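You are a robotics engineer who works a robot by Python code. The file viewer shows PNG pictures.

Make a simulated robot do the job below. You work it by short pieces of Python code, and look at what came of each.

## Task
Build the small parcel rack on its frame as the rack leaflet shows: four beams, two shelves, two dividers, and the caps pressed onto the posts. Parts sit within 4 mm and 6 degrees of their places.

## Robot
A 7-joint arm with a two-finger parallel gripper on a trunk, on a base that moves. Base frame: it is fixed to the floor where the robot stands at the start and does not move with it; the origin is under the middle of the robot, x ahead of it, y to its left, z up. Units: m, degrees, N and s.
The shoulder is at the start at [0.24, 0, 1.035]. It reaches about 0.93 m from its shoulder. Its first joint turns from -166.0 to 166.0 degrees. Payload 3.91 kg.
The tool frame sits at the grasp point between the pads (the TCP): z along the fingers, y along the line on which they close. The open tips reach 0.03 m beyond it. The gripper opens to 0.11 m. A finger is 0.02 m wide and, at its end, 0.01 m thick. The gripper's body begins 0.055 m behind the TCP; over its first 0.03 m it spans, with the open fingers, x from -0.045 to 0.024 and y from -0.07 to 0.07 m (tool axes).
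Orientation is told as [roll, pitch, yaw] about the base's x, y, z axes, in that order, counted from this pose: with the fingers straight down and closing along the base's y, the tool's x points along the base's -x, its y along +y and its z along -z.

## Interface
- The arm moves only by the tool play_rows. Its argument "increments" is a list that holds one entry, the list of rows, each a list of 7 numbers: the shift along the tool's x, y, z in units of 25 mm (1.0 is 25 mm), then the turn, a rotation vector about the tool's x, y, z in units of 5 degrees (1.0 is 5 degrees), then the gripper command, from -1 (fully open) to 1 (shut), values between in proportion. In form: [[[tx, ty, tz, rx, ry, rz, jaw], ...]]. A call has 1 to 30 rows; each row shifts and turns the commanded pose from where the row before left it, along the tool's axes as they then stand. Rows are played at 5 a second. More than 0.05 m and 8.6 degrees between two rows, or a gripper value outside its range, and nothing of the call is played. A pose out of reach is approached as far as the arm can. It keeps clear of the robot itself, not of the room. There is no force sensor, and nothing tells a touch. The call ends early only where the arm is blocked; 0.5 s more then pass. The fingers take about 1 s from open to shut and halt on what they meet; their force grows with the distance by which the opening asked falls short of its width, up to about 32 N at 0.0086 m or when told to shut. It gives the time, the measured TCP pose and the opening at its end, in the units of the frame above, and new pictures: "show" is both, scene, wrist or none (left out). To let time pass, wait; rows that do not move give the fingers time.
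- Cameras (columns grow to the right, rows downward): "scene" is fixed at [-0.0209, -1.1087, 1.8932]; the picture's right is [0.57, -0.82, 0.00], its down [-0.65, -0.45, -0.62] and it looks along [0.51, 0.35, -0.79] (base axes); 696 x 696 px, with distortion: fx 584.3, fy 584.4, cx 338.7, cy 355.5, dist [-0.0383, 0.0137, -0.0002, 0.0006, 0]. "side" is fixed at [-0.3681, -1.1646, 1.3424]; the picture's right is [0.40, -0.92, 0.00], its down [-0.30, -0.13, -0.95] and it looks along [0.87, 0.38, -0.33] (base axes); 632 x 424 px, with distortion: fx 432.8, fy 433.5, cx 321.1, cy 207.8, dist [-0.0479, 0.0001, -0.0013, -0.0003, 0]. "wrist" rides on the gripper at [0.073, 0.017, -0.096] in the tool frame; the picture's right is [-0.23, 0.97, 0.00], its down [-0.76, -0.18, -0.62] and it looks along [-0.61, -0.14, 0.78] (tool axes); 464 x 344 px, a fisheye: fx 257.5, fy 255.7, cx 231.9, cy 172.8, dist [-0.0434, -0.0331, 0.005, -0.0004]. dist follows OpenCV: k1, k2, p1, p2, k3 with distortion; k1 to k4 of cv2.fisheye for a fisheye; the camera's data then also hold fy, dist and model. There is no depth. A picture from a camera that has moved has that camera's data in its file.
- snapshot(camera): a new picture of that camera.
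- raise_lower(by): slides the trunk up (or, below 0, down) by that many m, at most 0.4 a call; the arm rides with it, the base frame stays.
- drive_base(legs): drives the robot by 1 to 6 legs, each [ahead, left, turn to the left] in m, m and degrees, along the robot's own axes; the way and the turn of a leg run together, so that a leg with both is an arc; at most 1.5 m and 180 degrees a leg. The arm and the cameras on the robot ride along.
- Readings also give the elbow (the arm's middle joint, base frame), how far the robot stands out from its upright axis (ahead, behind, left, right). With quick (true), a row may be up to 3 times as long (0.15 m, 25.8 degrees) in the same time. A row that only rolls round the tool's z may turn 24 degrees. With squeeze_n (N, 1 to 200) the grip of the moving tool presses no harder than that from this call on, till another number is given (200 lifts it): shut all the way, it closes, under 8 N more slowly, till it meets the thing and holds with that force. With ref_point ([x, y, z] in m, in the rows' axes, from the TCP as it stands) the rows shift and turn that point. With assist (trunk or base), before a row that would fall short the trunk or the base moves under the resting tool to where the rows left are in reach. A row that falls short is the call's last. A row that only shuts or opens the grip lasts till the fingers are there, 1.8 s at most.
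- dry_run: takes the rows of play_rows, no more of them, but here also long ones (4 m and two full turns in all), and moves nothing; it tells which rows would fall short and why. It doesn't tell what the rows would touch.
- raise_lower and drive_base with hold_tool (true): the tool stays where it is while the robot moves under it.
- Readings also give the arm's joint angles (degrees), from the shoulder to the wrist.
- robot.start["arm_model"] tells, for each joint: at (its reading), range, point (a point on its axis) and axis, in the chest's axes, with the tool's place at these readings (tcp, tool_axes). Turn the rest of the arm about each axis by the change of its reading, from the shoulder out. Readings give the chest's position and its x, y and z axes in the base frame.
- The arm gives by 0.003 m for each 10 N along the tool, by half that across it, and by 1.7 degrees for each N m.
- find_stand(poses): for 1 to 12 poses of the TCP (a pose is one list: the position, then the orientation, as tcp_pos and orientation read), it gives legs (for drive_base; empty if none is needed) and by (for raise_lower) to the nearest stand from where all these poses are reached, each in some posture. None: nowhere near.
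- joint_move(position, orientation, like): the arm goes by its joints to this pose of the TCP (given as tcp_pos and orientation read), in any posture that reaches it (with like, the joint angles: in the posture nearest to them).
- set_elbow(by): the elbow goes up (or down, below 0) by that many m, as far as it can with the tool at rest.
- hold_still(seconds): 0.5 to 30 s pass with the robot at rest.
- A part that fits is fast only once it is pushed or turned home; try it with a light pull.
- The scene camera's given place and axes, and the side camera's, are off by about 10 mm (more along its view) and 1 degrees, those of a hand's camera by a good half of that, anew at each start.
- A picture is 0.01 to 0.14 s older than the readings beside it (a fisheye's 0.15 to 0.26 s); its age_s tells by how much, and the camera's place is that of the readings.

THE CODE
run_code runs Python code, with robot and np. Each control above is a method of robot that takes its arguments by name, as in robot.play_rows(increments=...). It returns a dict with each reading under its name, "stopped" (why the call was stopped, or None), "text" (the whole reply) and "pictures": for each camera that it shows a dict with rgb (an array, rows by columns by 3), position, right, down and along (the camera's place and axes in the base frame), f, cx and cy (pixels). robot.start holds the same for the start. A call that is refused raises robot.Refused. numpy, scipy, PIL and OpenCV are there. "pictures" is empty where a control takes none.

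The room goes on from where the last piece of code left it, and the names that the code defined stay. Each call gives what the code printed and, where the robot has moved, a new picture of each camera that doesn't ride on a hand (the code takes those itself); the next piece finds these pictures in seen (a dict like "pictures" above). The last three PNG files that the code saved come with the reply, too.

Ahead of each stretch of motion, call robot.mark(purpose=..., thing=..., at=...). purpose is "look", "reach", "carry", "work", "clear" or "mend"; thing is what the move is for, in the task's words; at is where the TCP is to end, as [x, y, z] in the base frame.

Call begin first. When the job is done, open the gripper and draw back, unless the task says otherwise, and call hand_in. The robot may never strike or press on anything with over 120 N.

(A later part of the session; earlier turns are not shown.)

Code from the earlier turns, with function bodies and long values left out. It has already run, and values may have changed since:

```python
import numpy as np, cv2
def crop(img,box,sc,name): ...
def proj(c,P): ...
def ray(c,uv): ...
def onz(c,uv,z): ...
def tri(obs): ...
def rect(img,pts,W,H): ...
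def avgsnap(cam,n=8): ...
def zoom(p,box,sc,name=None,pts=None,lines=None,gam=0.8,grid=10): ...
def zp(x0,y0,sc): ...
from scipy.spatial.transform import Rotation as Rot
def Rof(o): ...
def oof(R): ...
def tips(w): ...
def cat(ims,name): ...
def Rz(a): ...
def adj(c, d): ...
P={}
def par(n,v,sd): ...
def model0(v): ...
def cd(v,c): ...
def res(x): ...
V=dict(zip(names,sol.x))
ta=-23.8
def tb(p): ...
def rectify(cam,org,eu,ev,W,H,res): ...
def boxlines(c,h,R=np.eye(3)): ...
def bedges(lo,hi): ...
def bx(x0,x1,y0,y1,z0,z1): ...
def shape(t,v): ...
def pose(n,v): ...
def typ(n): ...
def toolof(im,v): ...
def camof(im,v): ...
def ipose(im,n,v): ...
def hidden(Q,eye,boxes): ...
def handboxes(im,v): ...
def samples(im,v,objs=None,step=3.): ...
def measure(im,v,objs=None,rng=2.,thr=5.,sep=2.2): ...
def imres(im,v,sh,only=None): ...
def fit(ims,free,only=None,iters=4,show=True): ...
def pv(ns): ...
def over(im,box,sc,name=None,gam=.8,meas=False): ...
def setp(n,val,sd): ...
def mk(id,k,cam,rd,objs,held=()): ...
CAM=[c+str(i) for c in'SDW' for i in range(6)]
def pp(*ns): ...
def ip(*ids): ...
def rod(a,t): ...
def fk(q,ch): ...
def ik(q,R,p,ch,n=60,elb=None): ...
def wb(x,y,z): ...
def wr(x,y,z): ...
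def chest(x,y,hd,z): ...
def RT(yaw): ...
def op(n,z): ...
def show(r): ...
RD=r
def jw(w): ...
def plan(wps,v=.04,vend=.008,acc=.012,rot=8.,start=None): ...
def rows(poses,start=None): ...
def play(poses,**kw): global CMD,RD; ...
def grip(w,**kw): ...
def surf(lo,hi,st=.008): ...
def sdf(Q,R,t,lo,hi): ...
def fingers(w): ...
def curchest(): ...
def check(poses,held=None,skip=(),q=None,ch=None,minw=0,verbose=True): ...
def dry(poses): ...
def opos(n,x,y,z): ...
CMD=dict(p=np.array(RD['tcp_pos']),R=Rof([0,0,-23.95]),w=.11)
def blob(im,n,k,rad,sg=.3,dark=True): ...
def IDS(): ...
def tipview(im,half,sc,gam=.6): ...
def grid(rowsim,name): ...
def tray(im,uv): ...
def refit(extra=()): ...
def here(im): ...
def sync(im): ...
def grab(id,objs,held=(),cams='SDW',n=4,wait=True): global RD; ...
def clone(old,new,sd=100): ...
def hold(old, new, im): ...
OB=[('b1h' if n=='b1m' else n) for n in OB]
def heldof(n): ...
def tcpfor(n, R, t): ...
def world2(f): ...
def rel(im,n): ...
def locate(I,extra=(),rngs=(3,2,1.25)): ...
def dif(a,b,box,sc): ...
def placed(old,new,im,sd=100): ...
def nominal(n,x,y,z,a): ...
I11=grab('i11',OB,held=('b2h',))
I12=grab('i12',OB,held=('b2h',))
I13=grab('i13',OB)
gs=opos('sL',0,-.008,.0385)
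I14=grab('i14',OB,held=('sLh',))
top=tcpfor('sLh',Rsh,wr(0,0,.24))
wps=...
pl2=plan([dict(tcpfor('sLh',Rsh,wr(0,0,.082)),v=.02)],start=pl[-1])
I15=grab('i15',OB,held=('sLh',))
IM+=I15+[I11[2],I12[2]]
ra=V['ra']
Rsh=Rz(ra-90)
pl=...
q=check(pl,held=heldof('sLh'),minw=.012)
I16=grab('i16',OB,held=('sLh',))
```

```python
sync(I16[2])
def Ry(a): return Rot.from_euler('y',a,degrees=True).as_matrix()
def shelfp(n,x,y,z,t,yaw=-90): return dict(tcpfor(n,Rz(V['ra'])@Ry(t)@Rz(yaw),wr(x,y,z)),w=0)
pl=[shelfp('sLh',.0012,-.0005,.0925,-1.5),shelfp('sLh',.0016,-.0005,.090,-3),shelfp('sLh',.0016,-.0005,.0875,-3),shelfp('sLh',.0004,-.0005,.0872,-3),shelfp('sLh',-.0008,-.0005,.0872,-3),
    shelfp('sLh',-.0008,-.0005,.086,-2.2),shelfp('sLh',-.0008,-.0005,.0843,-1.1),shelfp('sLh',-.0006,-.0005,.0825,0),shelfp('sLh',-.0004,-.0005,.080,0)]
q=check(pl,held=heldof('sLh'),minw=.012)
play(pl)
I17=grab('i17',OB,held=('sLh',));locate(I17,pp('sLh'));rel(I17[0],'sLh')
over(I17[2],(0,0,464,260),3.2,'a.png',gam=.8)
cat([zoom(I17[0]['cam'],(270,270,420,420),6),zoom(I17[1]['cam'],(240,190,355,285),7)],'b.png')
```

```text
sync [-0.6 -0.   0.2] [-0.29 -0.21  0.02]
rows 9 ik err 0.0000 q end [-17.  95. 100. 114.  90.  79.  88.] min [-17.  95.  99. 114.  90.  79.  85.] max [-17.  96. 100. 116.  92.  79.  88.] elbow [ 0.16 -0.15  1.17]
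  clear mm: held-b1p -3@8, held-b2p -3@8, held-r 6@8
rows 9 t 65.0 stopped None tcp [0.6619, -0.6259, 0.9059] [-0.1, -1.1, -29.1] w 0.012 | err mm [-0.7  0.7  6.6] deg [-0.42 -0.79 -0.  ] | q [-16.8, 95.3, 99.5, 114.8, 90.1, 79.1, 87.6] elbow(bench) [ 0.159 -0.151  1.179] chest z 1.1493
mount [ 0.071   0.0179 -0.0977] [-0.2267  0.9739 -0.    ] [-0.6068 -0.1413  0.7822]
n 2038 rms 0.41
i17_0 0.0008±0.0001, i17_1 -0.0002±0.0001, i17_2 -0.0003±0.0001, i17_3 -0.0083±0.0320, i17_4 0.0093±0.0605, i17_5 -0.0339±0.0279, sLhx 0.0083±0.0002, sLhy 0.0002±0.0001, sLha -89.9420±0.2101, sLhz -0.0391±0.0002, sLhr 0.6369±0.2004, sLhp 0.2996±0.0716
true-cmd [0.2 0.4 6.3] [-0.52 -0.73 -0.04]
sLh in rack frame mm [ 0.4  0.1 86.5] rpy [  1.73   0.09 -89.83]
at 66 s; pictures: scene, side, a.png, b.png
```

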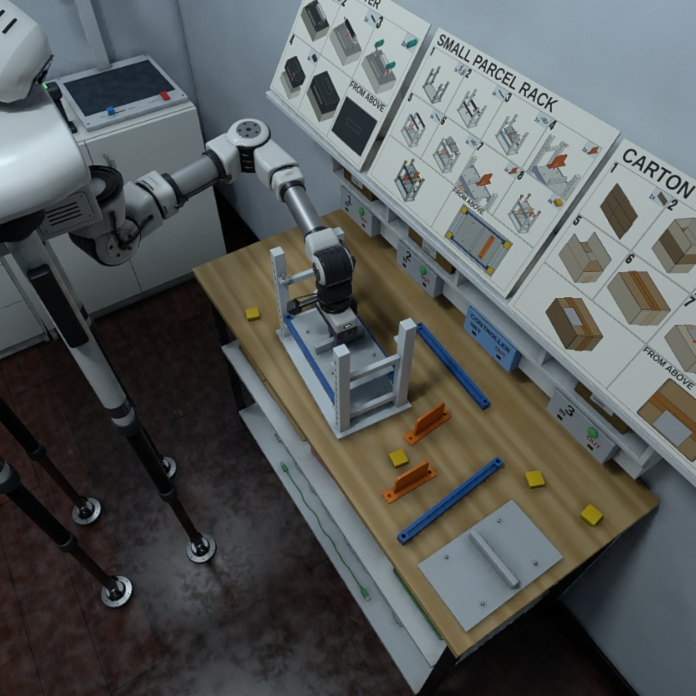

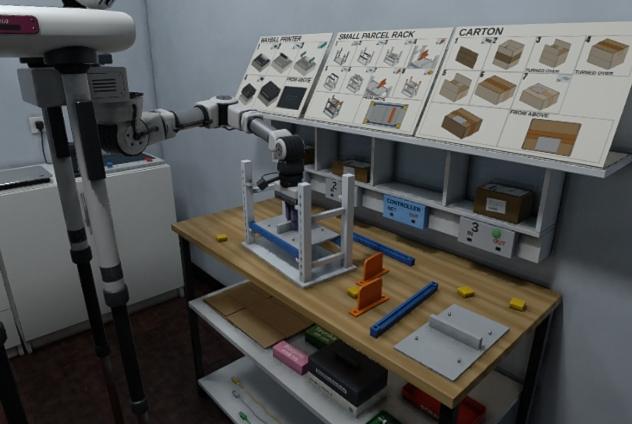

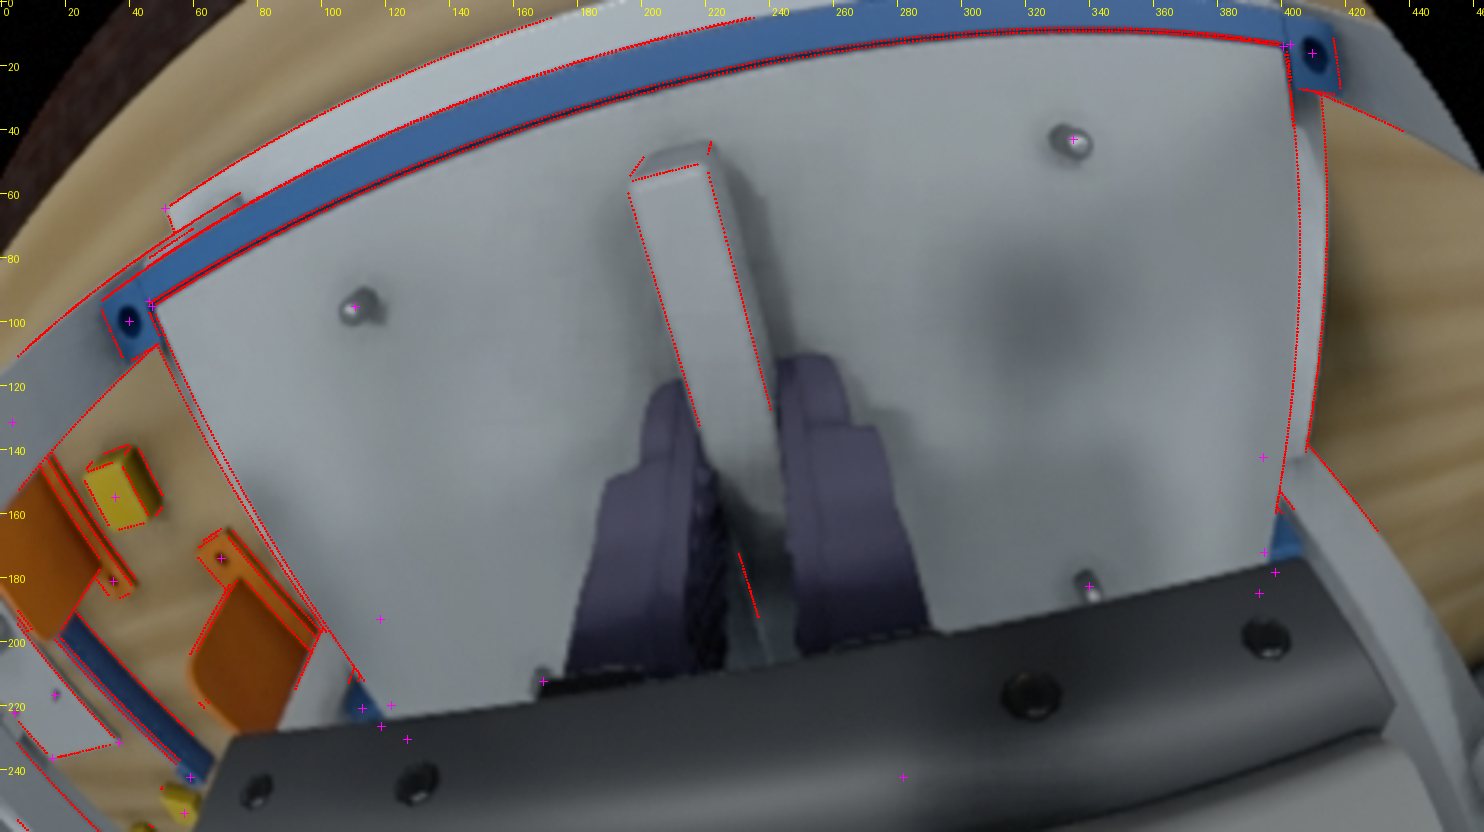

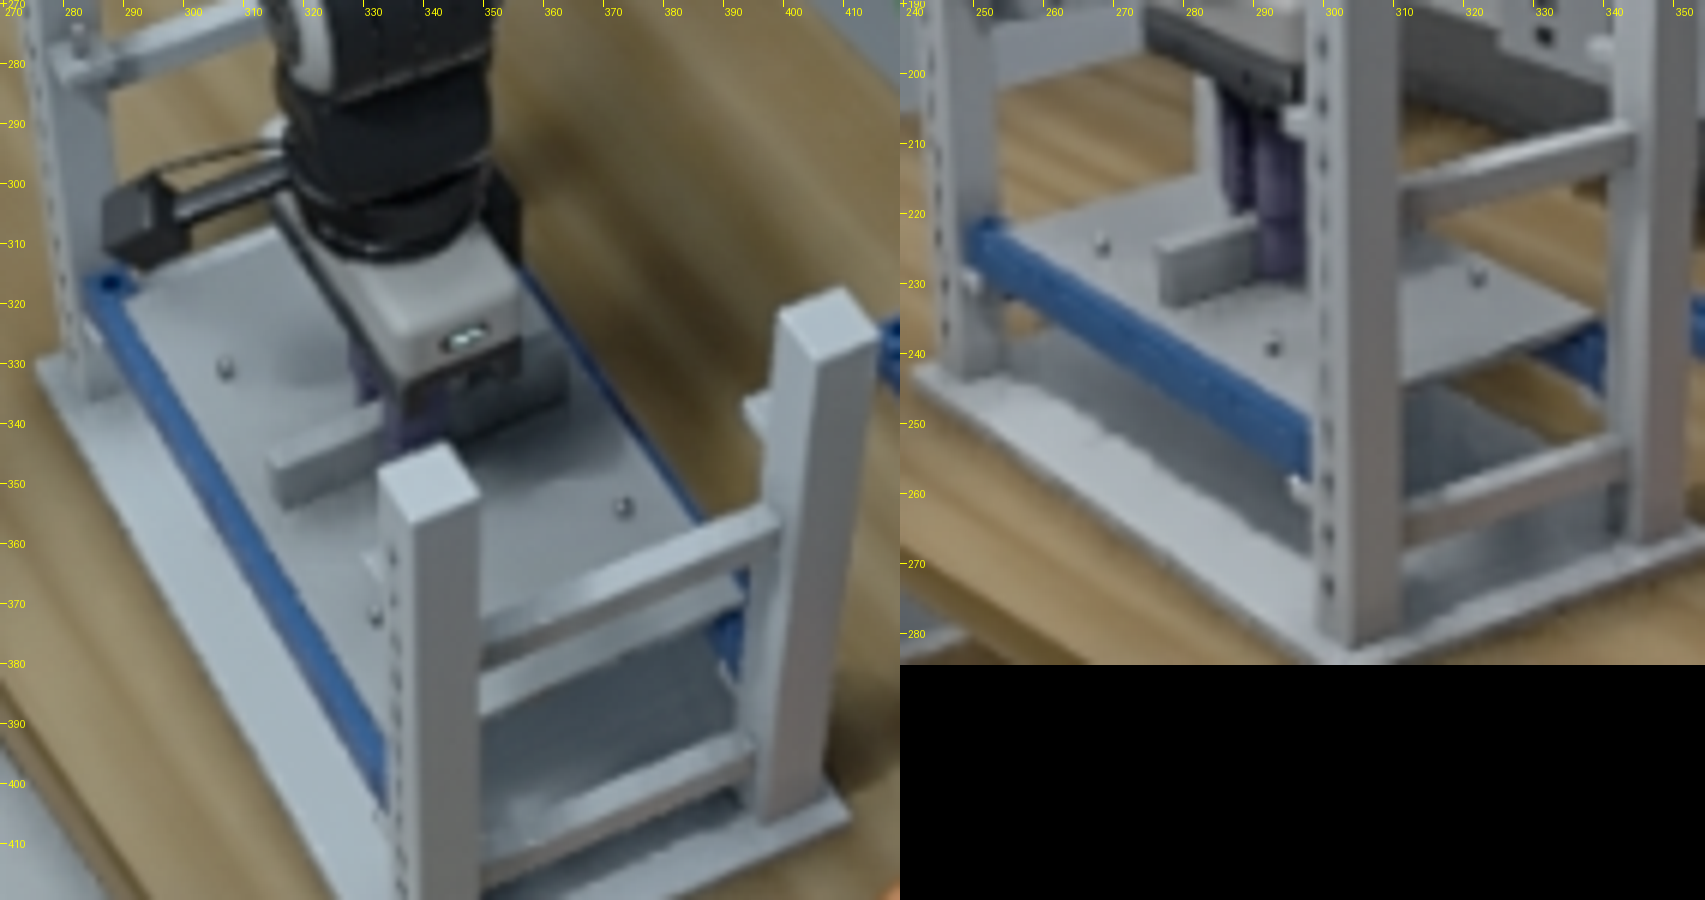

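```python
robot.mark(purpose='mend',thing='lower shelf',at=shelfp('sLh',-.0008,-.0005,.082,0)['p'].round(4).tolist())
pl=[shelfp('sLh',-.0008,-.0005,.0868,-2.2),shelfp('sLh',-.0019,-.0005,.0868,-2.2),shelfp('sLh',-.0019,-.0005,.0866,-2.1),shelfp('sLh',-.0019,-.0005,.0846,-1.1),shelfp('sLh',-.0016,-.0005,.0825,0),shelfp('sLh',-.001,-.0005,.0808,0)]
play(pl)
for n in('sLhr','sLhp'): P[n][1]=1
I18=grab('i18',OB,held=('sLh',));locate(I18,pp('sLh'));rel(I18[0],'sLh')
over(I18[2],(0,0,464,260),3.2,'a.png',gam=.8)
cat([zoom(I18[0]['cam'],(270,270,420,420),6),zoom(I18[1]['cam'],(240,190,355,285),7)],'b.png')
```

```text
rows 6 t 66.8 stopped None tcp [0.6622, -0.6272, 0.9029] [0.0, 1.4, -29.2] w 0.0119 | err mm [-0.1 -0.7  2.7] deg [0.63 0.52 0.1 ] | q [-16.7, 94.6, 99.3, 113.5, 88.1, 79.6, 89.3] elbow(bench) [ 0.162 -0.15   1.17 ] chest z 1.1495
mount [ 0.0717  0.0176 -0.0978] [-0.2266  0.974   0.0011] [-0.6063 -0.142   0.7825]
n 2147 rms 0.41
i18_0 0.0006±0.0001, i18_1 0.0007±0.0001, i18_2 0.0001±0.0001, i18_3 -0.1492±0.0337, i18_4 0.0620±0.0589, i18_5 -0.0530±0.0269, sLhx 0.0089±0.0001, sLhy -0.0000±0.0001, sLha -90.1331±0.1692, sLhz -0.0387±0.0002, sLhr 1.4812±0.2196, sLhp 0.2872±0.0822
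true-cmd [ 0.3 -0.   2.9] [0.49 0.58 0.05]
sLh in rack frame mm [-0.6 -0.4 84. ] rpy [  0.1    0.12 -90.15]
at 67 s; pictures: scene, side, a.png, b.png
```

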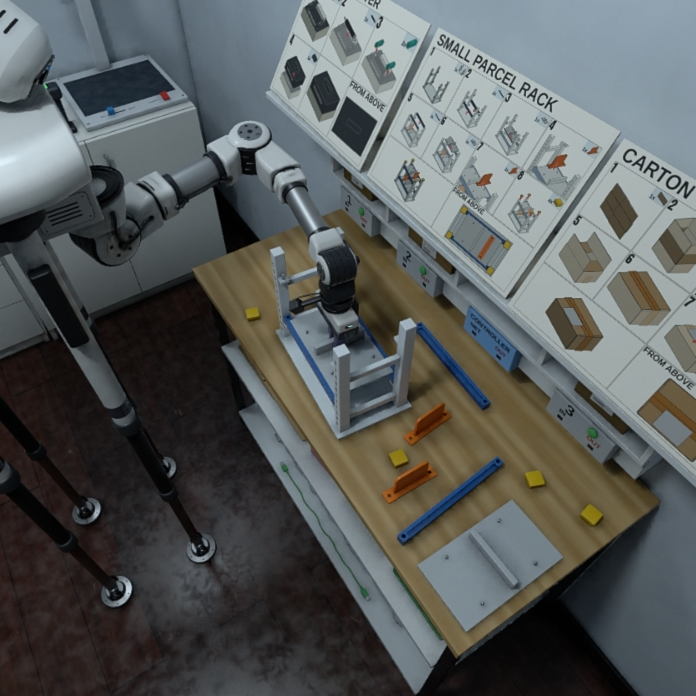

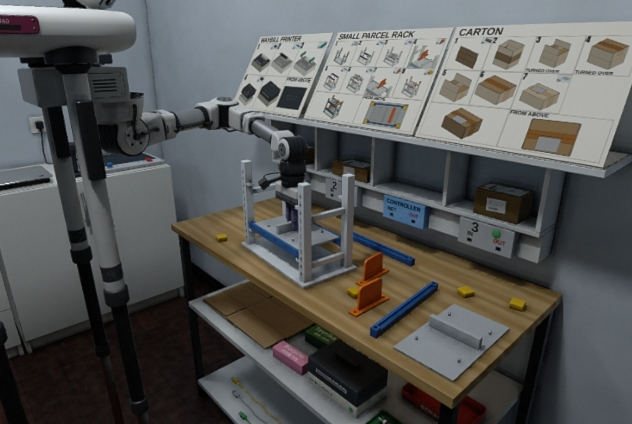

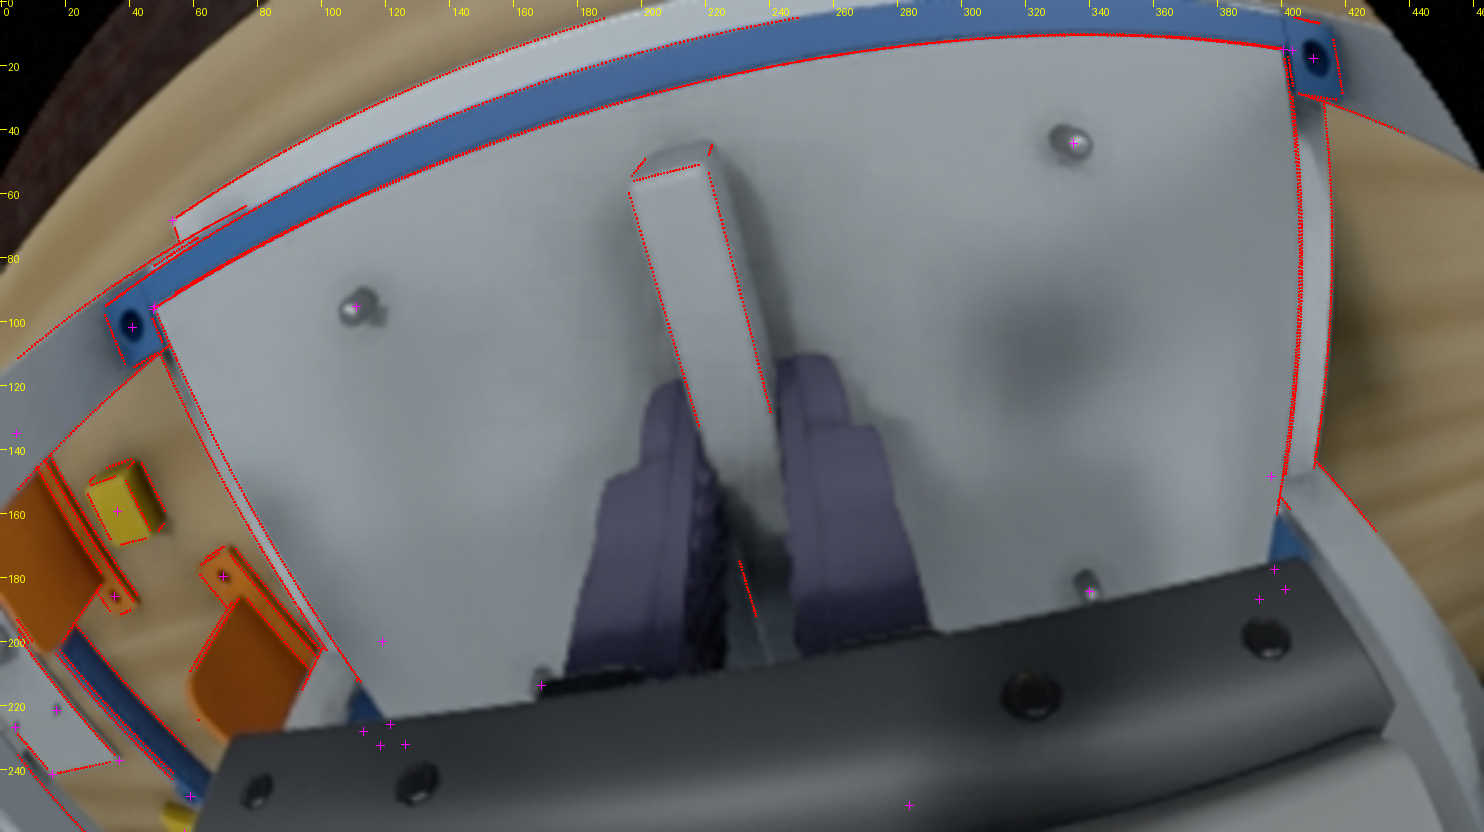

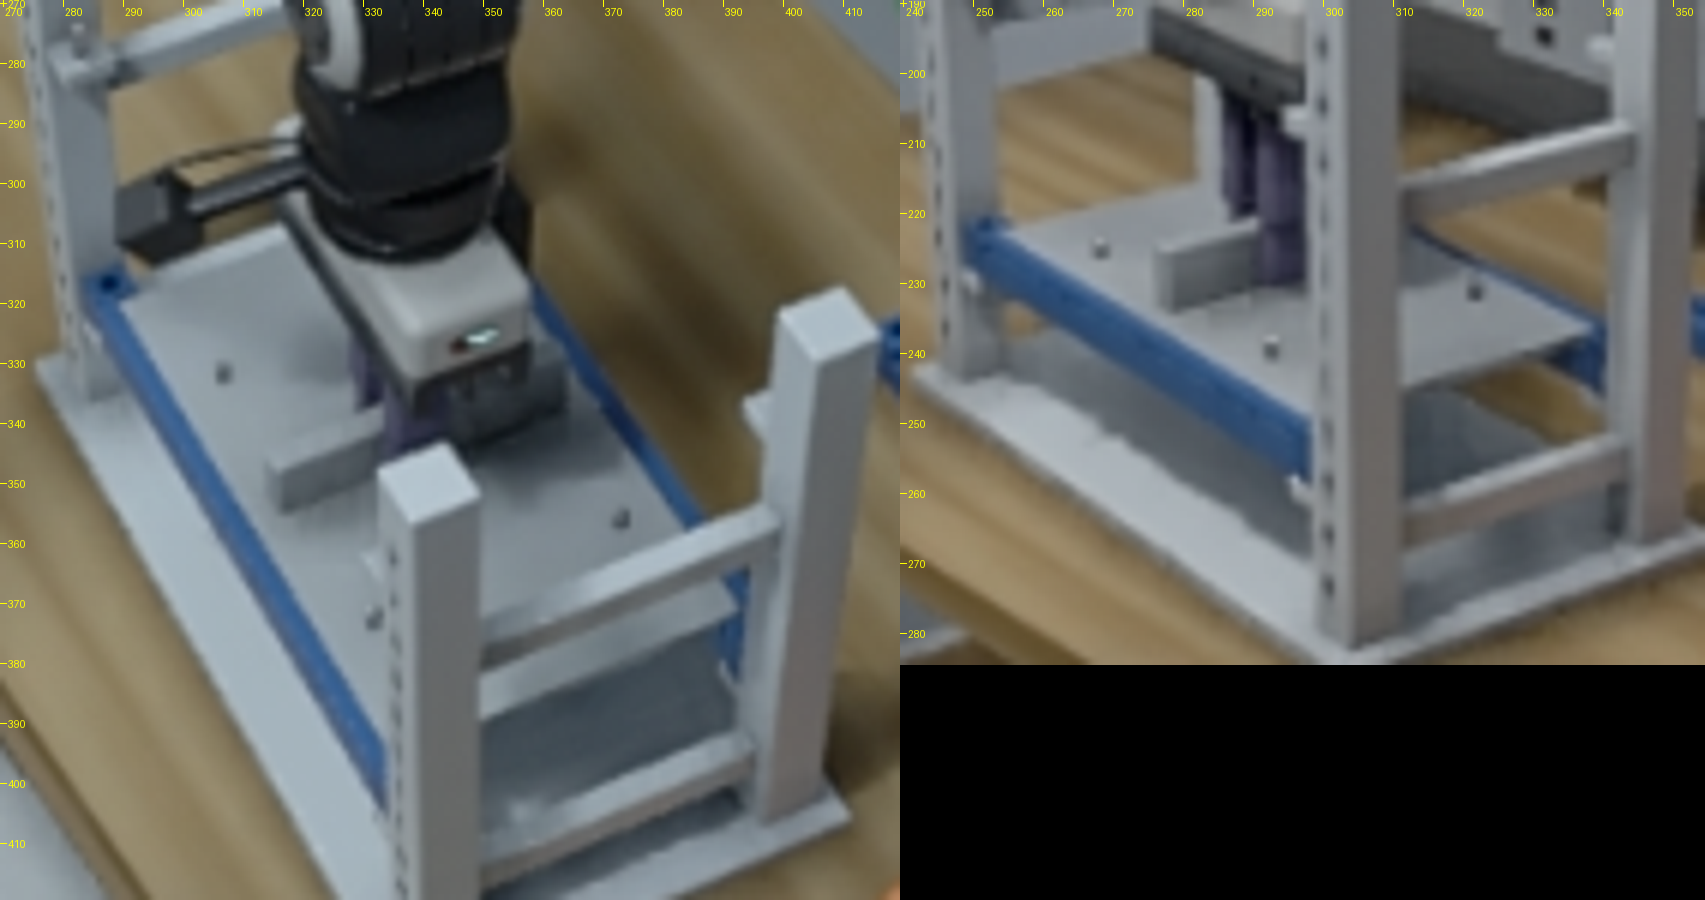

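```python
placed('sLh','sLp',I18[2])
ra=V['ra']
def Rtilt(yaw,t,ax): return Rot.from_rotvec(np.radians(t)*Rz(ax)@[0,-1,0]).as_matrix()@RT(yaw)   # wrist leans back against direction ax
def tipat(p,R): return dict(p=np.array(p)-R[:,2]*.03,R=R)
R3=Rtilt(V['b3a']+180,17,V['b3a']+90)
tests={'d1':dict(p=opos('d1',0,0,.07),R=RT(V['d1a']+180),w=.03),'d2':dict(p=opos('d2',0,0,.07),R=RT(V['d2a']+180),w=.03),
'divlow':dict(p=wr(0,.065,.158),R=RT(ra+180),w=.03),'divup':dict(p=wr(0,-.065,.303),R=RT(ra+180),w=.03),
'b3':dict(tipat(opos('b3',0,0,.010),R3),w=.034),'b3drag':dict(p=wb(.335,-.638,.8135),R=RT(63),w=.034),'b3mid':dict(p=wr(.115,0,.07),R=RT(61),w=.018),'upB':dict(p=wr(.07,0,.247),R=RT(61),w=.038),'upF':dict(p=wr(-.07,0,.247),R=RT(61),w=.038),
'b4':dict(p=opos('b4',0,0,.0335),R=RT(V['b4a']),w=.038),'sR':dict(p=opos('sR',0,0,.039),R=RT(V['sRa']+90),w=.038),
'c1':dict(p=opos('c1',0,0,.033),R=RT(V['c1a']+90),w=.05),'c2':dict(p=opos('c2',0,0,.033),R=RT(V['c2a']+90),w=.05),'c3':dict(p=opos('c3',0,0,.033),R=RT(V['c3a']+90),w=.05),
'c4':dict(tipat(opos('c4',0,0,.005),Rtilt(V['c4a'],12,V['c4a'])),w=.05),
'FR':dict(p=wr(-.07,-.15,.33),R=RT(61),w=.05),'FL':dict(p=wr(-.07,.15,.33),R=RT(61),w=.05),'BL':dict(p=wr(.07,.15,.33),R=RT(61),w=.05)}
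for st in[(-.42,-.76)]:
    b=wb(*st,0);ch=chest(b[0],b[1],ta,1.155);print('stand',st,b)
    for k,c in tests.items():
        for ez in(1.2,1.3):
            best=None
            for q1 in(-60,0):
                q,e,pt=ik([q1,100,100,80,80,70,30],c['R'],c['p'],ch,elb=ez)
                if best is None or e<best[1]:best=(q,e,pt)
            print(k,ez,end=' ');check([c],q=best[0],ch=ch)
```

```text
.  75. 103. -29.] min [-91.  95.  71. 123.  75. 103. -29.] max [-91.  95.  71. 123.  75. 103. -29.] elbow [-0.15 -0.4   1.2 ]
  clear mm: 
divup 1.3 rows 1 ik err 0.0000 q end [-96. 113.  80. 123.  65.  86. -23.] min [-96. 113.  80. 123.  65.  86. -23.] max [-96. 113.  80. 123.  65.  86. -23.] elbow [-0.18 -0.43  1.3 ]
  clear mm: 
b3 1.2 rows 1 ik err 0.0000 q end [-56. 100. 121.  98.  96.  45.  48.] min [-56. 100. 121.  98.  96.  45.  48.] max [-56. 100. 121.  98.  96.  45.  48.] elbow [ 0.04 -0.48  1.2 ]
  clear mm: fingers-bench 2@0, body-box 5@0, fingers-b3 6@0, forearm-r 13@0, fingers-box 24@0, body-cubby 29@0, wrist-box 35@0, body-duct 38@0
b3 1.3 rows 1 ik err 0.0000 q end [-39. 117. 147.  98.  72.  22.  52.] min [-39. 117. 147.  98.  72.  22.  52.] max [-39. 117. 147.  98.  72.  22.  52.] elbow [ 0.09 -0.56  1.29]
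  clear mm: fingers-bench 2@0, body-box 5@0, fingers-b3 6@0, forearm-r 9@0, fingers-box 24@0, body-cubby 29@0, forearm-ledge 31@0, wrist-box 35@0, body-duct 38@0
b3drag 1.2 rows 1 ik err 0.0000 q end [-53. 100. 121.  93.  80.  59.  59.] min [-53. 100. 121.  93.  80.  59.  59.] max [-53. 100. 121.  93.  80.  59.  59.] elbow [ 0.06 -0.49  1.2 ]
  clear mm: fingers-bench 3@0, fingers-b3 9@0, forearm-r 22@0, body-box 23@0, wrist-box 36@0
b3drag 1.3 rows 1 ik err 0.0000 q end [-37. 116. 147.  93.  51.  39.  71.] min [-37. 116. 147.  93.  51.  39.  71.] max [-37. 116. 147.  93.  51.  39.  71.] elbow [ 0.1  -0.57  1.28]
  clear mm: fingers-bench 3@0, fingers-b3 9@0, forearm-ledge 16@0, body-box 23@0, forearm-r 23@0, wrist-box 36@0, forearm-leaflets 40@0
b3mid 1.2 rows 1 ik err 0.0000 q end [-73.  99. 113.  98.  83.  66.  73.] min [-73.  99. 113.  98.  83.  66.  73.] max [-73.  99. 113.  98.  83.  66.  73.] elbow [-0.04 -0.43  1.2 ]
  clear mm: body-sLp 9@0, fingers-b2p 12@0, fingers-sLp 21@0, body-r 26@0, fingers-r 30@0, body-b2p 36@0
b3mid 1.3 rows 1 ik err 0.0000 q end [-59. 118. 138.  98.  58.  44.  82.] min [-59. 118. 138.  98.  58.  44.  82.] max [-59. 118. 138.  98.  58.  44.  82.] elbow [ 0.01 -0.49  1.3 ]
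  clear mm: body-sLp 9@0, fingers-b2p 12@0, fingers-sLp 21@0, body-r 26@0, fingers-r 30@0, body-b2p 36@0, forearm-ledge 40@0
upB 1.2 rows 1 ik err 0.0000 q end [-85.  97.  83. 107.  82.  94.  72.] min [-85.  97.  83. 107.  82.  94.  72.] max [-85.  97.  83. 107.  82.  94.  72.] elbow [-0.11 -0.41  1.2 ]
  clear mm: body-ledge 23@0, wrist-ledge 38@0
upB 1.3 rows 1 ik err 0.0000 q end [-85. 114.  97. 107.  68.  77.  77.] min [-85. 114.  97. 107.  68.  77.  77.] max [-85. 114.  97. 107.  68.  77.  77.] elbow [-0.12 -0.43  1.3 ]
  clear mm: body-ledge 23@0, wrist-ledge 38@0
upF 1.2 rows 1 ik err 0.0000 q end [-108.   96.   80.  127.   79.   94.   75.] min [-108.   96.   80.  127.   79.   94.   75.] max [-108.   96.   80.  127.   79.   94.   75.] elbow [-0.26 -0.41  1.2 ]
  clear mm: 
upF 1.3 rows 1 ik err 0.0000 q end [-110.  114.   88.  127.   70.   77.   80.] min [-110.  114.   88.  127.   70.   77.   80.] max [-110.  114.   88.  127.   70.   77.   80.] elbow [-0.26 -0.44  1.3 ]
  clear mm: 
b4 1.2 rows 1 ik err 0.0000 q end [-32. 100. 119. 123.  98.  61.  84.] min [-32. 100. 119. 123.  98.  61.  84.] max [-32. 100. 119. 123.  98.  61.  84.] elbow [ 0.14 -0.6   1.2 ]
  clear mm: fingers-bench 3@0, fingers-b4 10@0, body-d2 29@0, fingers-d2 31@0, fingers-sR 34@0
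b4 1.3 rows 1 ik err 0.0000 q end [-18. 118. 136. 123.  86.  38.  83.] min [-18. 118. 136. 123.  86.  38.  83.] max [-18. 118. 136. 123.  86.  38.  83.] elbow [ 0.14 -0.68  1.3 ]
  clear mm: fingers-bench 3@0, fingers-b4 10@0, body-d2 29@0, fingers-d2 31@0, fingers-sR 34@0
sR 1.2 rows 1 ik err 0.0000 q end [-10. 100. 118. 113.  91.  61. -11.] min [-10. 100. 118. 113.  91.  61. -11.] max [-10. 100. 118. 113.  91.  61. -11.] elbow [ 0.18 -0.73  1.2 ]
  clear mm: fingers-sR 4@0, fingers-bench 9@0
sR 1.3 rows 1 ik err 0.0000 q end [  4. 118. 138. 113.  73.  38.  -7.] min [  4. 118. 138. 113.  73.  38.  -7.] max [  4. 118. 138. 113.  73.  38.  -7.] elbow [ 0.15 -0.81  1.3 ]
  clear mm: fingers-sR 4@0, fingers-bench 9@0
c1 1.2 rows 1 ik err 0.0000 q end [-99. 100. 124.  84.  74.  58. 131.] min [-99. 100. 124.  84.  74.  58. 131.] max [-99. 100. 124.  84.  74.  58. 131.] elbow [-0.21 -0.4   1.2 ]
  clear mm: fingers-bench 3@0, fingers-c1 9@0
c1 1.3 rows 1 ik err 0.0000 q end [-87. 112. 147.  84.  47.  43. 142.] min [-87. 112. 147.  84.  47.  43. 142.] max [-87. 112. 147.  84.  47.  43. 142.] elbow [-0.14 -0.42  1.26]
  clear mm: fingers-bench 3@0, fingers-c1 9@0
c2 1.2 rows 1 ik err 0.0000 q end [-57. 100. 121. 135. 105.  61.  21.] min [-57. 100. 121. 135. 105.  61.  21.] max [-57. 100. 121. 135. 105.  61.  21.] elbow [ 0.04 -0.48  1.2 ]
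  clear mm: forearm-r -10@0, fingers-bench 3@0, fingers-c2 9@0, fingers-d1 12@0, body-d1 24@0, fingers-d2 29@0, body-d2 35@0
c2 1.3 rows 1 ik err 0.0000 q end [-42. 118. 135. 135. 100.  39.  15.] min [-42. 118. 135. 135. 100.  39.  15.] max [-42. 118. 135. 135. 100.  39.  15.] elbow [ 0.08 -0.56  1.3 ]
  clear mm: fingers-bench 3@0, fingers-c2 9@0, fingers-d1 12@0, body-d1 24@0, fingers-d2 29@0, forearm-r 31@0, body-d2 35@0
c3 1.2 rows 1 ik err 0.0000 q end [-15. 100. 123.  86.  75.  58.  49.] min [-15. 100. 123.  86.  75.  58.  49.] max [-15. 100. 123.  86.  75.  58.  49.] elbow [ 0.17 -0.7   1.2 ]
  clear mm: fingers-bench 3@0, body-box 9@0, fingers-c3 9@0, forearm-ledge 14@0, wrist-box 32@0, fingers-sR 33@0, fingers-box 34@0, fingers-b4 35@0, forearm-cubby 37@0, wrist-cubby 37@0, body-cubby 37@0, forearm-leaflets 38@0
c3 1.3 rows 1 ik err 0.0000 q end [ -1. 113. 147.  86.  48.  42.  60.] min [ -1. 113. 147.  86.  48.  42.  60.] max [ -1. 113. 147.  86.  48.  42.  60.] elbow [ 0.16 -0.77  1.27]
  clear mm: forearm-ledge 1@0, fingers-bench 3@0, body-box 9@0, fingers-c3 9@0, forearm-leaflets 23@0, wrist-box 32@0, fingers-sR 33@0, fingers-box 34@0, fingers-b4 35@0, forearm-cubby 37@0, wrist-cubby 37@0, body-cubby 37@0
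c4 1.2 rows 1 ik err 0.0000 q end [  5. 101. 130.  72.  78.  54.  97.] min [  5. 101. 130.  72.  78.  54.  97.] max [  5. 101. 130.  72.  78.  54.  97.] elbow [ 0.17 -0.82  1.2 ]
  clear mm: fingers-bench 3@0, fingers-c4 9@0, forearm-ledge 19@0, body-box 21@0, wrist-cubby 31@0, body-cubby 39@0
c4 1.3 rows 1 ik err 0.0000 q end [ 13. 108. 147.  72.  60.  44. 102.] min [ 13. 108. 147.  72.  60.  44. 102.] max [ 13. 108. 147.  72.  60.  44. 102.] elbow [ 0.16 -0.86  1.24]
  clear mm: fingers-bench 3@0, fingers-c4 9@0, forearm-ledge 15@0, body-box 21@0, wrist-cubby 31@0, forearm-leaflets 38@0, body-cubby 39@0
FR 1.2 rows 1 ik err 0.0000 q end [-92.  94.  60. 138.  64. 106.  43.] min [-92.  94.  60. 138.  64. 106.  43.] max [-92.  94.  60. 138.  64. 106.  43.] elbow [-0.16 -0.4   1.2 ]
  clear mm: fingers-r 29@0
FR 1.3 rows 1 ik err 0.0000 q end [-101.  111.   65.  138.   57.   89.   53.] min [-101.  111.   65.  138.   57.   89.   53.] max [-101.  111.   65.  138.   57.   89.   53.] elbow [-0.21 -0.43  1.3 ]
  clear mm: fingers-r 29@0
FL 1.2 rows 1 ik err 0.0000 q end [-104.   95.   71.   99.   81.  108.   98.] min [-104.   95.   71.   99.   81.  108.   98.] max [-104.   95.   71.   99.   81.  108.   98.] elbow [-0.23 -0.41  1.2 ]
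  clear mm: fingers-r 29@0
FL 1.3 rows 1 ik err 0.0000 q end [-108.  113.   86.   99.   66.   90.  103.] min [-108.  113.   86.   99.   66.   90.  103.] max [-108.  113.   86.   99.   66.   90.  103.] elbow [-0.25 -0.44  1.3 ]
  clear mm: fingers-r 29@0
BL 1.2 rows 1 ik err 0.0000 q end [-82.  95.  72.  79.  88. 108.  97.] min [-82.  95.  72.  79.  88. 108.  97.] max [-82.  95.  72.  79.  88. 108.  97.] elbow [-0.1  -0.41  1.2 ]
  clear mm: body-ledge 9@0, body-leaflets 19@0, fingers-ledge 25@0, fingers-r 29@0, fingers-leaflets 34@0
BL 1.3 rows 1 ik err 0.0000 q end [-84. 114.  95.  79.  65.  90. 101.] min [-84. 114.  95.  79.  65.  90. 101.] max [-84. 114.  95.  79.  65.  90. 101.] elbow [-0.11 -0.44  1.3 ]
  clear mm: body-ledge 9@0, body-leaflets 19@0, fingers-ledge 25@0, fingers-r 29@0, fingers-leaflets 34@0
at 67 s; pictures: none, as the robot has not moved
```

```python
Rh,ph=toolof(I18[2],V)
c1=dict(p=CMD['p']+[0,0,.0027],R=CMD['R'],w=.032)
out=[c1,c1]
up=wr(0,-.03,.335)
pl=out+plan([dict(p=ph+[0,0,.045],r=.02,v=.025),dict(p=up,R=RT(20))],start=c1,vend=.015);q=check(pl)
robot.mark(purpose='clear',thing='lower shelf',at=up.round(4).tolist());play(pl)
x,y,h=RD['robot x, y, heading'];d=Rz(h).T@(wb(-.42,-.76,0)-[x,y,0]);print(d)
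robot.mark(purpose='reach',thing='divider',at=opos('d1',0,0,.07).round(4).tolist())
RD=robot.drive_base(legs=[[float(d[0]),float(d[1]),0]],hold_tool=True);print(RD['text']);print(tb(RD['elbow']),tb(RD['robot x, y, heading'][:2]+[0]))
I19=grab('i19',OB);locate(I19,pp('sLp'));rel(I19[0],'sLp')
over(I19[2],(0,0,464,260),3.2,'a.png',gam=.8)
```

```text
rows 11 ik err 0.0000 q end [-14. 113.  82. 103.  66.  92.  45.] min [-17.  95.  82. 103.  66.  79.  45.] max [-14. 113.  99. 114.  89.  92.  89.] elbow [ 0.14 -0.18  1.29]
  clear mm: fingers-sLp 3@0
rows 11 t 70.0 stopped None tcp [0.6565, -0.6548, 1.1155] [0.0, 0.2, 20.3] w 0.0316 | err mm [0.9 1.8 0.3] deg [-0.07  0.19  0.3 ] | q [-13.5, 110.4, 80.4, 103.5, 67.8, 94.0, 43.3] elbow(bench) [ 0.141 -0.177  1.281] chest z 1.1501
[ 0.01130909 -0.53624097  0.        ]
t: 81.0
tcp_pos: [0.6617, -0.6458, 1.115]
orientation: [0.1, 0.2, 20.7]
grip_width: 0.0316
joint angles: [-88.1, 90.0, 63.0, 116.2, 77.1, 114.1, 105.1]
elbow: [0.4422, -0.401, 1.1658]
trunk travel left (down, up): [-0.666, 0.017]
robot x, y, heading: [0.0401, -0.6194, -23.4]
stands out: [0.636, 0.34, 0.423, 0.34]
chest position: [0.169, -0.6741, 1.1506]
chest axes: [[0.9173, -0.3983, -0.0001], [0.3983, 0.9173, -0.0003], [0.0002, 0.0002, 1.0]]
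[-0.14134684 -0.39022469  1.1658    ] [-0.42111783 -0.75231745  0.        ]
mount [ 0.0731  0.0183 -0.0964] [-0.2283  0.9737  0.0018] [-0.6062 -0.1437  0.7822]
n 2316 rms 0.39
i19_0 -0.0005±0.0001, i19_1 0.0002±0.0002, i19_2 0.0000±0.0001, i19_3 -0.0328±0.0322, i19_4 -0.0522±0.0330, i19_5 -0.0847±0.0288, sLpx 0.6694±0.0003, sLpy -0.6307±0.0002, sLpa -119.2524±0.2636, sLpz 0.8646±0.0003, sLpr 0.1448±0.4663, sLpp 0.1190±0.1564
true-cmd [ 5.3 10.7  0. ] [-0.01  0.17  0.62]
sLp in rack frame mm [-0.6 -0.7 84.4] rpy [  0.14   0.12 -90.01]
at 82 s; pictures: scene, side, a.png
```

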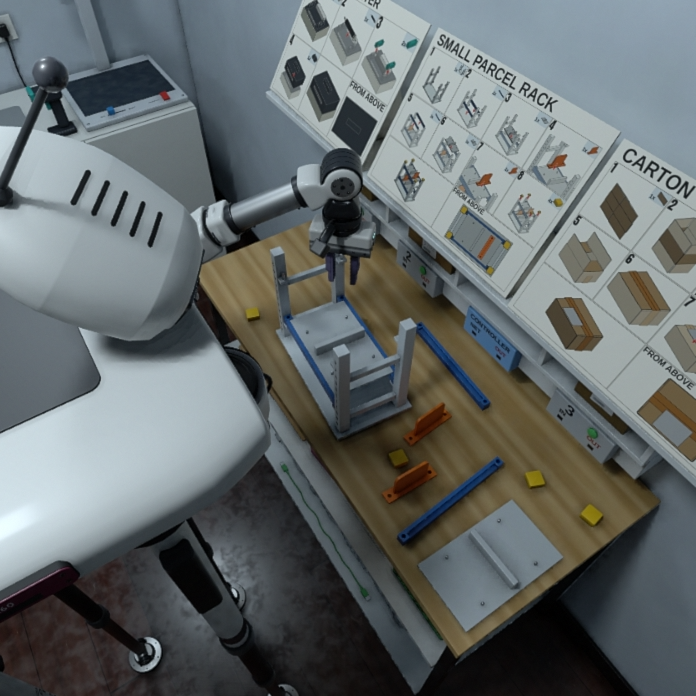

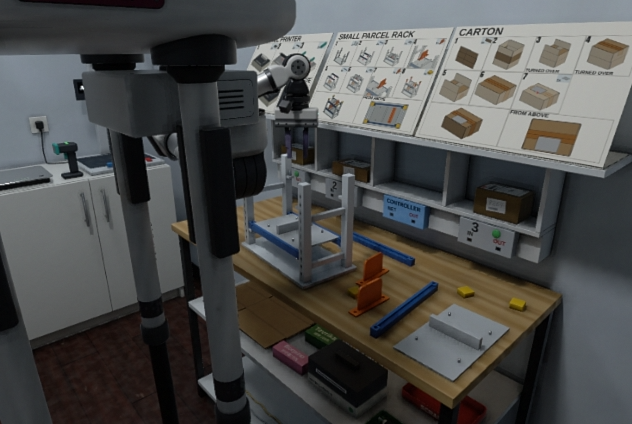

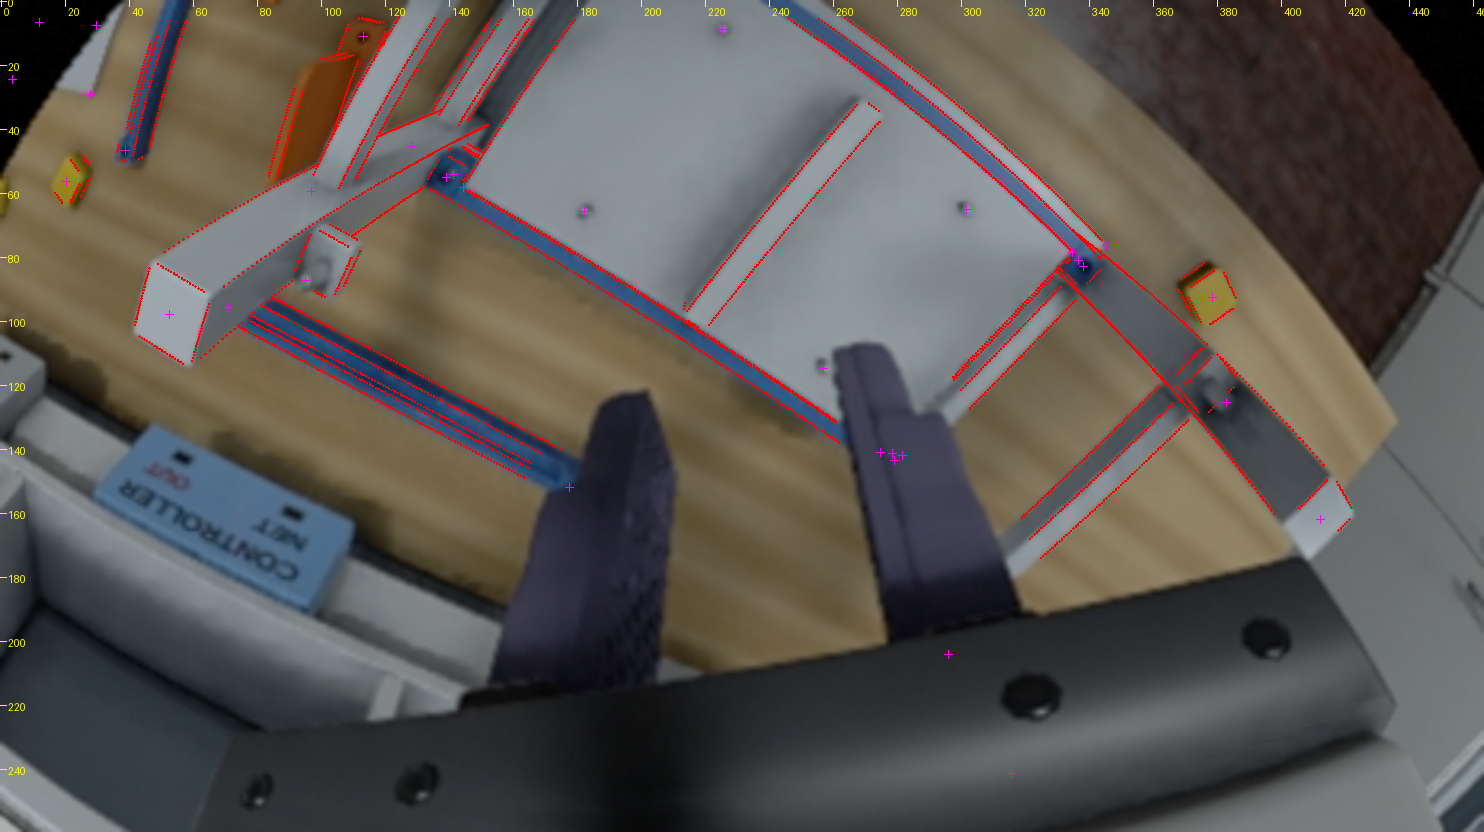

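```python
for n in pp('sLp'): P[n][1]=.002 if n[-1] in'xyz' else .5
IM+=[I19[2],I18[2]];refit();pv(CAM[12:]);pv(pp('r','d1','d2','b3'));rel(I19[0],'sLp')
sync(I19[2]);ch=curchest();qn=np.array(RD['joint angles'])
def jsim(qa,qb,w,n=15):
    o=[]
    for t in np.linspace(0,1,n):
        R,p,ax,pt=fk(qa+(qb-qa)*t,curchest());o.append(dict(p=p,R=R,w=w))
    return o
for d in('d1','d2'):
    Rd=RT(V[d+'a']+180);above=opos(d,-.04 if d=='d1' else 0,-.02 if d=='d1' else 0,.335)
    qb,e,pt=ik([-50,115,80,120,60,80,-40],Rd,above,ch,elb=1.335);print(d,qb.round(),e,tb(pt[3]).round(2))
    js=jsim(qn,qb,.032);print(np.array([tb(c['p']) for c in js[::2]]).round(3).tolist());check(js)
    pl=plan([dict(p=opos(d,-.04 if d=='d1' else 0,-.02 if d=='d1' else 0,.16),r=.04),dict(p=opos(d,0,0,.115),r=.02),dict(p=opos(d,0,0,.07),v=.02)],start=js[-1]);check(pl,q=qb)
```

```text
n 10193 rms 0.39
W0 -0.0024±0.0003, W1 0.0048±0.0003, W2 -0.0016±0.0004, W3 -0.0340±0.0415, W4 0.1270±0.0509, W5 0.2914±0.0576
rx 0.6703±0.0004, ry -0.6305±0.0003, ra -29.2401±0.0620, d1x 0.6439±0.0006, d1y -0.8777±0.0005, d1a -18.7972±0.2740, d2x 0.5041±0.0006, d2y -0.9130±0.0005, d2a -24.5367±0.2560, b3x 0.8181±0.0005, b3y -0.8410±0.0005, b3a -116.9421±0.0980
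sLp in rack frame mm [-0.5 -0.8 83.8] rpy [ 1.700e-01  9.000e-02 -9.004e+01]
sync [ 5.4 10.5  0.1] [0.01 0.18 0.63]
d1 [-66. 120.  77. 121.  58.  85. -62.] 1.590197359226063e-06 [-0.02 -0.48  1.34]
[[0.158, -0.527, 1.115], [0.174, -0.562, 1.119], [0.186, -0.598, 1.121], [0.195, -0.634, 1.122], [0.2, -0.669, 1.122], [0.202, -0.704, 1.12], [0.201, -0.737, 1.118], [0.198, -0.768, 1.115]]
rows 15 ik err 0.0000 q end [-65. 118.  77. 121.  59.  86. -63.] min [-88.  90.  63. 116.  59.  86. -63.] max [-65. 118.  77. 121.  77. 114. 105.] elbow [-0.02 -0.48  1.33]
  clear mm: fingers-r 36@10, body-ledge 37@14, body-leaflets 38@14
rows 10 ik err 0.0000 q end [-55. 102. 113. 119.  90.  64. -66.] min [-65. 102.  79. 119.  60.  64. -69.] max [-55. 119. 113. 128.  90.  83. -63.] elbow [ 0.05 -0.48  1.21]
  clear mm: forearm-r -6@9, fingers-d1 13@8, body-ledge 13@2, body-r 14@8, body-leaflets 22@1, wrist-r 26@9, fingers-r 37@8, fingers-bench 40@9
d2 [-61. 119.  70. 132.  56.  84. -74.] 6.062940711360454e-07 [-0.   -0.49  1.34]
[[0.158, -0.527, 1.115], [0.172, -0.574, 1.123], [0.179, -0.622, 1.128], [0.18, -0.67, 1.13], [0.173, -0.716, 1.129], [0.161, -0.759, 1.127], [0.144, -0.799, 1.122], [0.122, -0.834, 1.115]]
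rows 15 ik err 0.0000 q end [-63. 124.  71. 132.  53.  80. -70.] min [-88.  90.  63. 116.  53.  80. -70.] max [-63. 124.  71. 132.  77. 114. 105.] elbow [-0.02 -0.5   1.36]
  clear mm: 
rows 10 ik err 0.0000 q end [-46. 104. 115. 137.  99.  63. -89.] min [-61. 104.  72. 133.  57.  63. -89.] max [-46. 118. 115. 140.  99.  83. -74.] elbow [ 0.08 -0.52  1.23]
  clear mm: fingers-d2 13@8, fingers-c2 31@9, fingers-bench 40@9
at 82 s; pictures: none, as the robot has not moved
```

```python
robot.mark(purpose='reach',thing='divider',at=opos('d2',0,0,.07).round(4).tolist())
def jmove(p,R,like):
    global RD,CMD
    RD=robot.joint_move(position=[float(x) for x in p],orientation=[float(x) for x in oof(R)],like=[float(x) for x in like])
    CMD=dict(p=np.array(p),R=R,w=CMD['w'])
    print(RD['stopped'],RD['t'],'err',((np.array(RD['tcp_pos'])-p)*1000).round(1),np.degrees(Rot.from_matrix(Rof(RD['orientation'])@R.T).as_rotvec()).round(2),RD['joint angles'],tb(RD['elbow']).round(3),RD['chest position'])
jmove(above,Rd,qb)
pl=plan([dict(p=opos('d2',0,0,.115),r=.02),dict(p=opos('d2',0,0,.07),v=.02)],vend=.005);check(pl)
play(pl)
I20=grab('i20',OB);locate(I20)
over(I20[2],(0,0,464,260),3.2,'a.png',gam=.7)
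```

```text
None 85.4 err [-0.3 -0.3 -0.8] [ 0.23 -0.22 -0.16] [-61.1, 120.1, 69.9, 131.9, 55.0, 83.7, -73.0] [-0.008 -0.495  1.341] [0.1692, -0.6749, 1.1505]
rows 10 ik err 0.0000 q end [-46. 105. 116. 137.  98.  61. -89.] min [-61. 105.  72. 133.  57.  61. -89.] max [-46. 119. 116. 140.  98.  82. -74.] elbow [ 0.09 -0.52  1.23]
  clear mm: fingers-d2 13@8, fingers-c2 31@9, fingers-bench 40@9
rows 10 t 87.7 stopped None tcp [0.5034, -0.9123, 0.8495] [-0.1, 0.0, 155.1] w 0.0316 | err mm [-0.7  0.7 -0.7] deg [ 0.09 -0.04 -0.36] | q [-50.3, 93.9, 109.4, 137.3, 101.9, 74.3, -86.7] elbow(bench) [ 0.071 -0.492  1.16 ] chest z 1.1479
mount [ 0.073   0.0174 -0.0987] [-0.2257  0.9742  0.0019] [-0.6058 -0.1418  0.7829]
n 1859 rms 0.43
i20_0 -0.0002±0.0001, i20_1 0.0001±0.0001, i20_2 0.0008±0.0001, i20_3 0.0715±0.0362, i20_4 0.0509±0.0625, i20_5 0.0549±0.0316
true-cmd [-1.1  0.7  0.2] [ 0.16  0.01 -0.31]
at 88 s; pictures: scene, side, a.png
```

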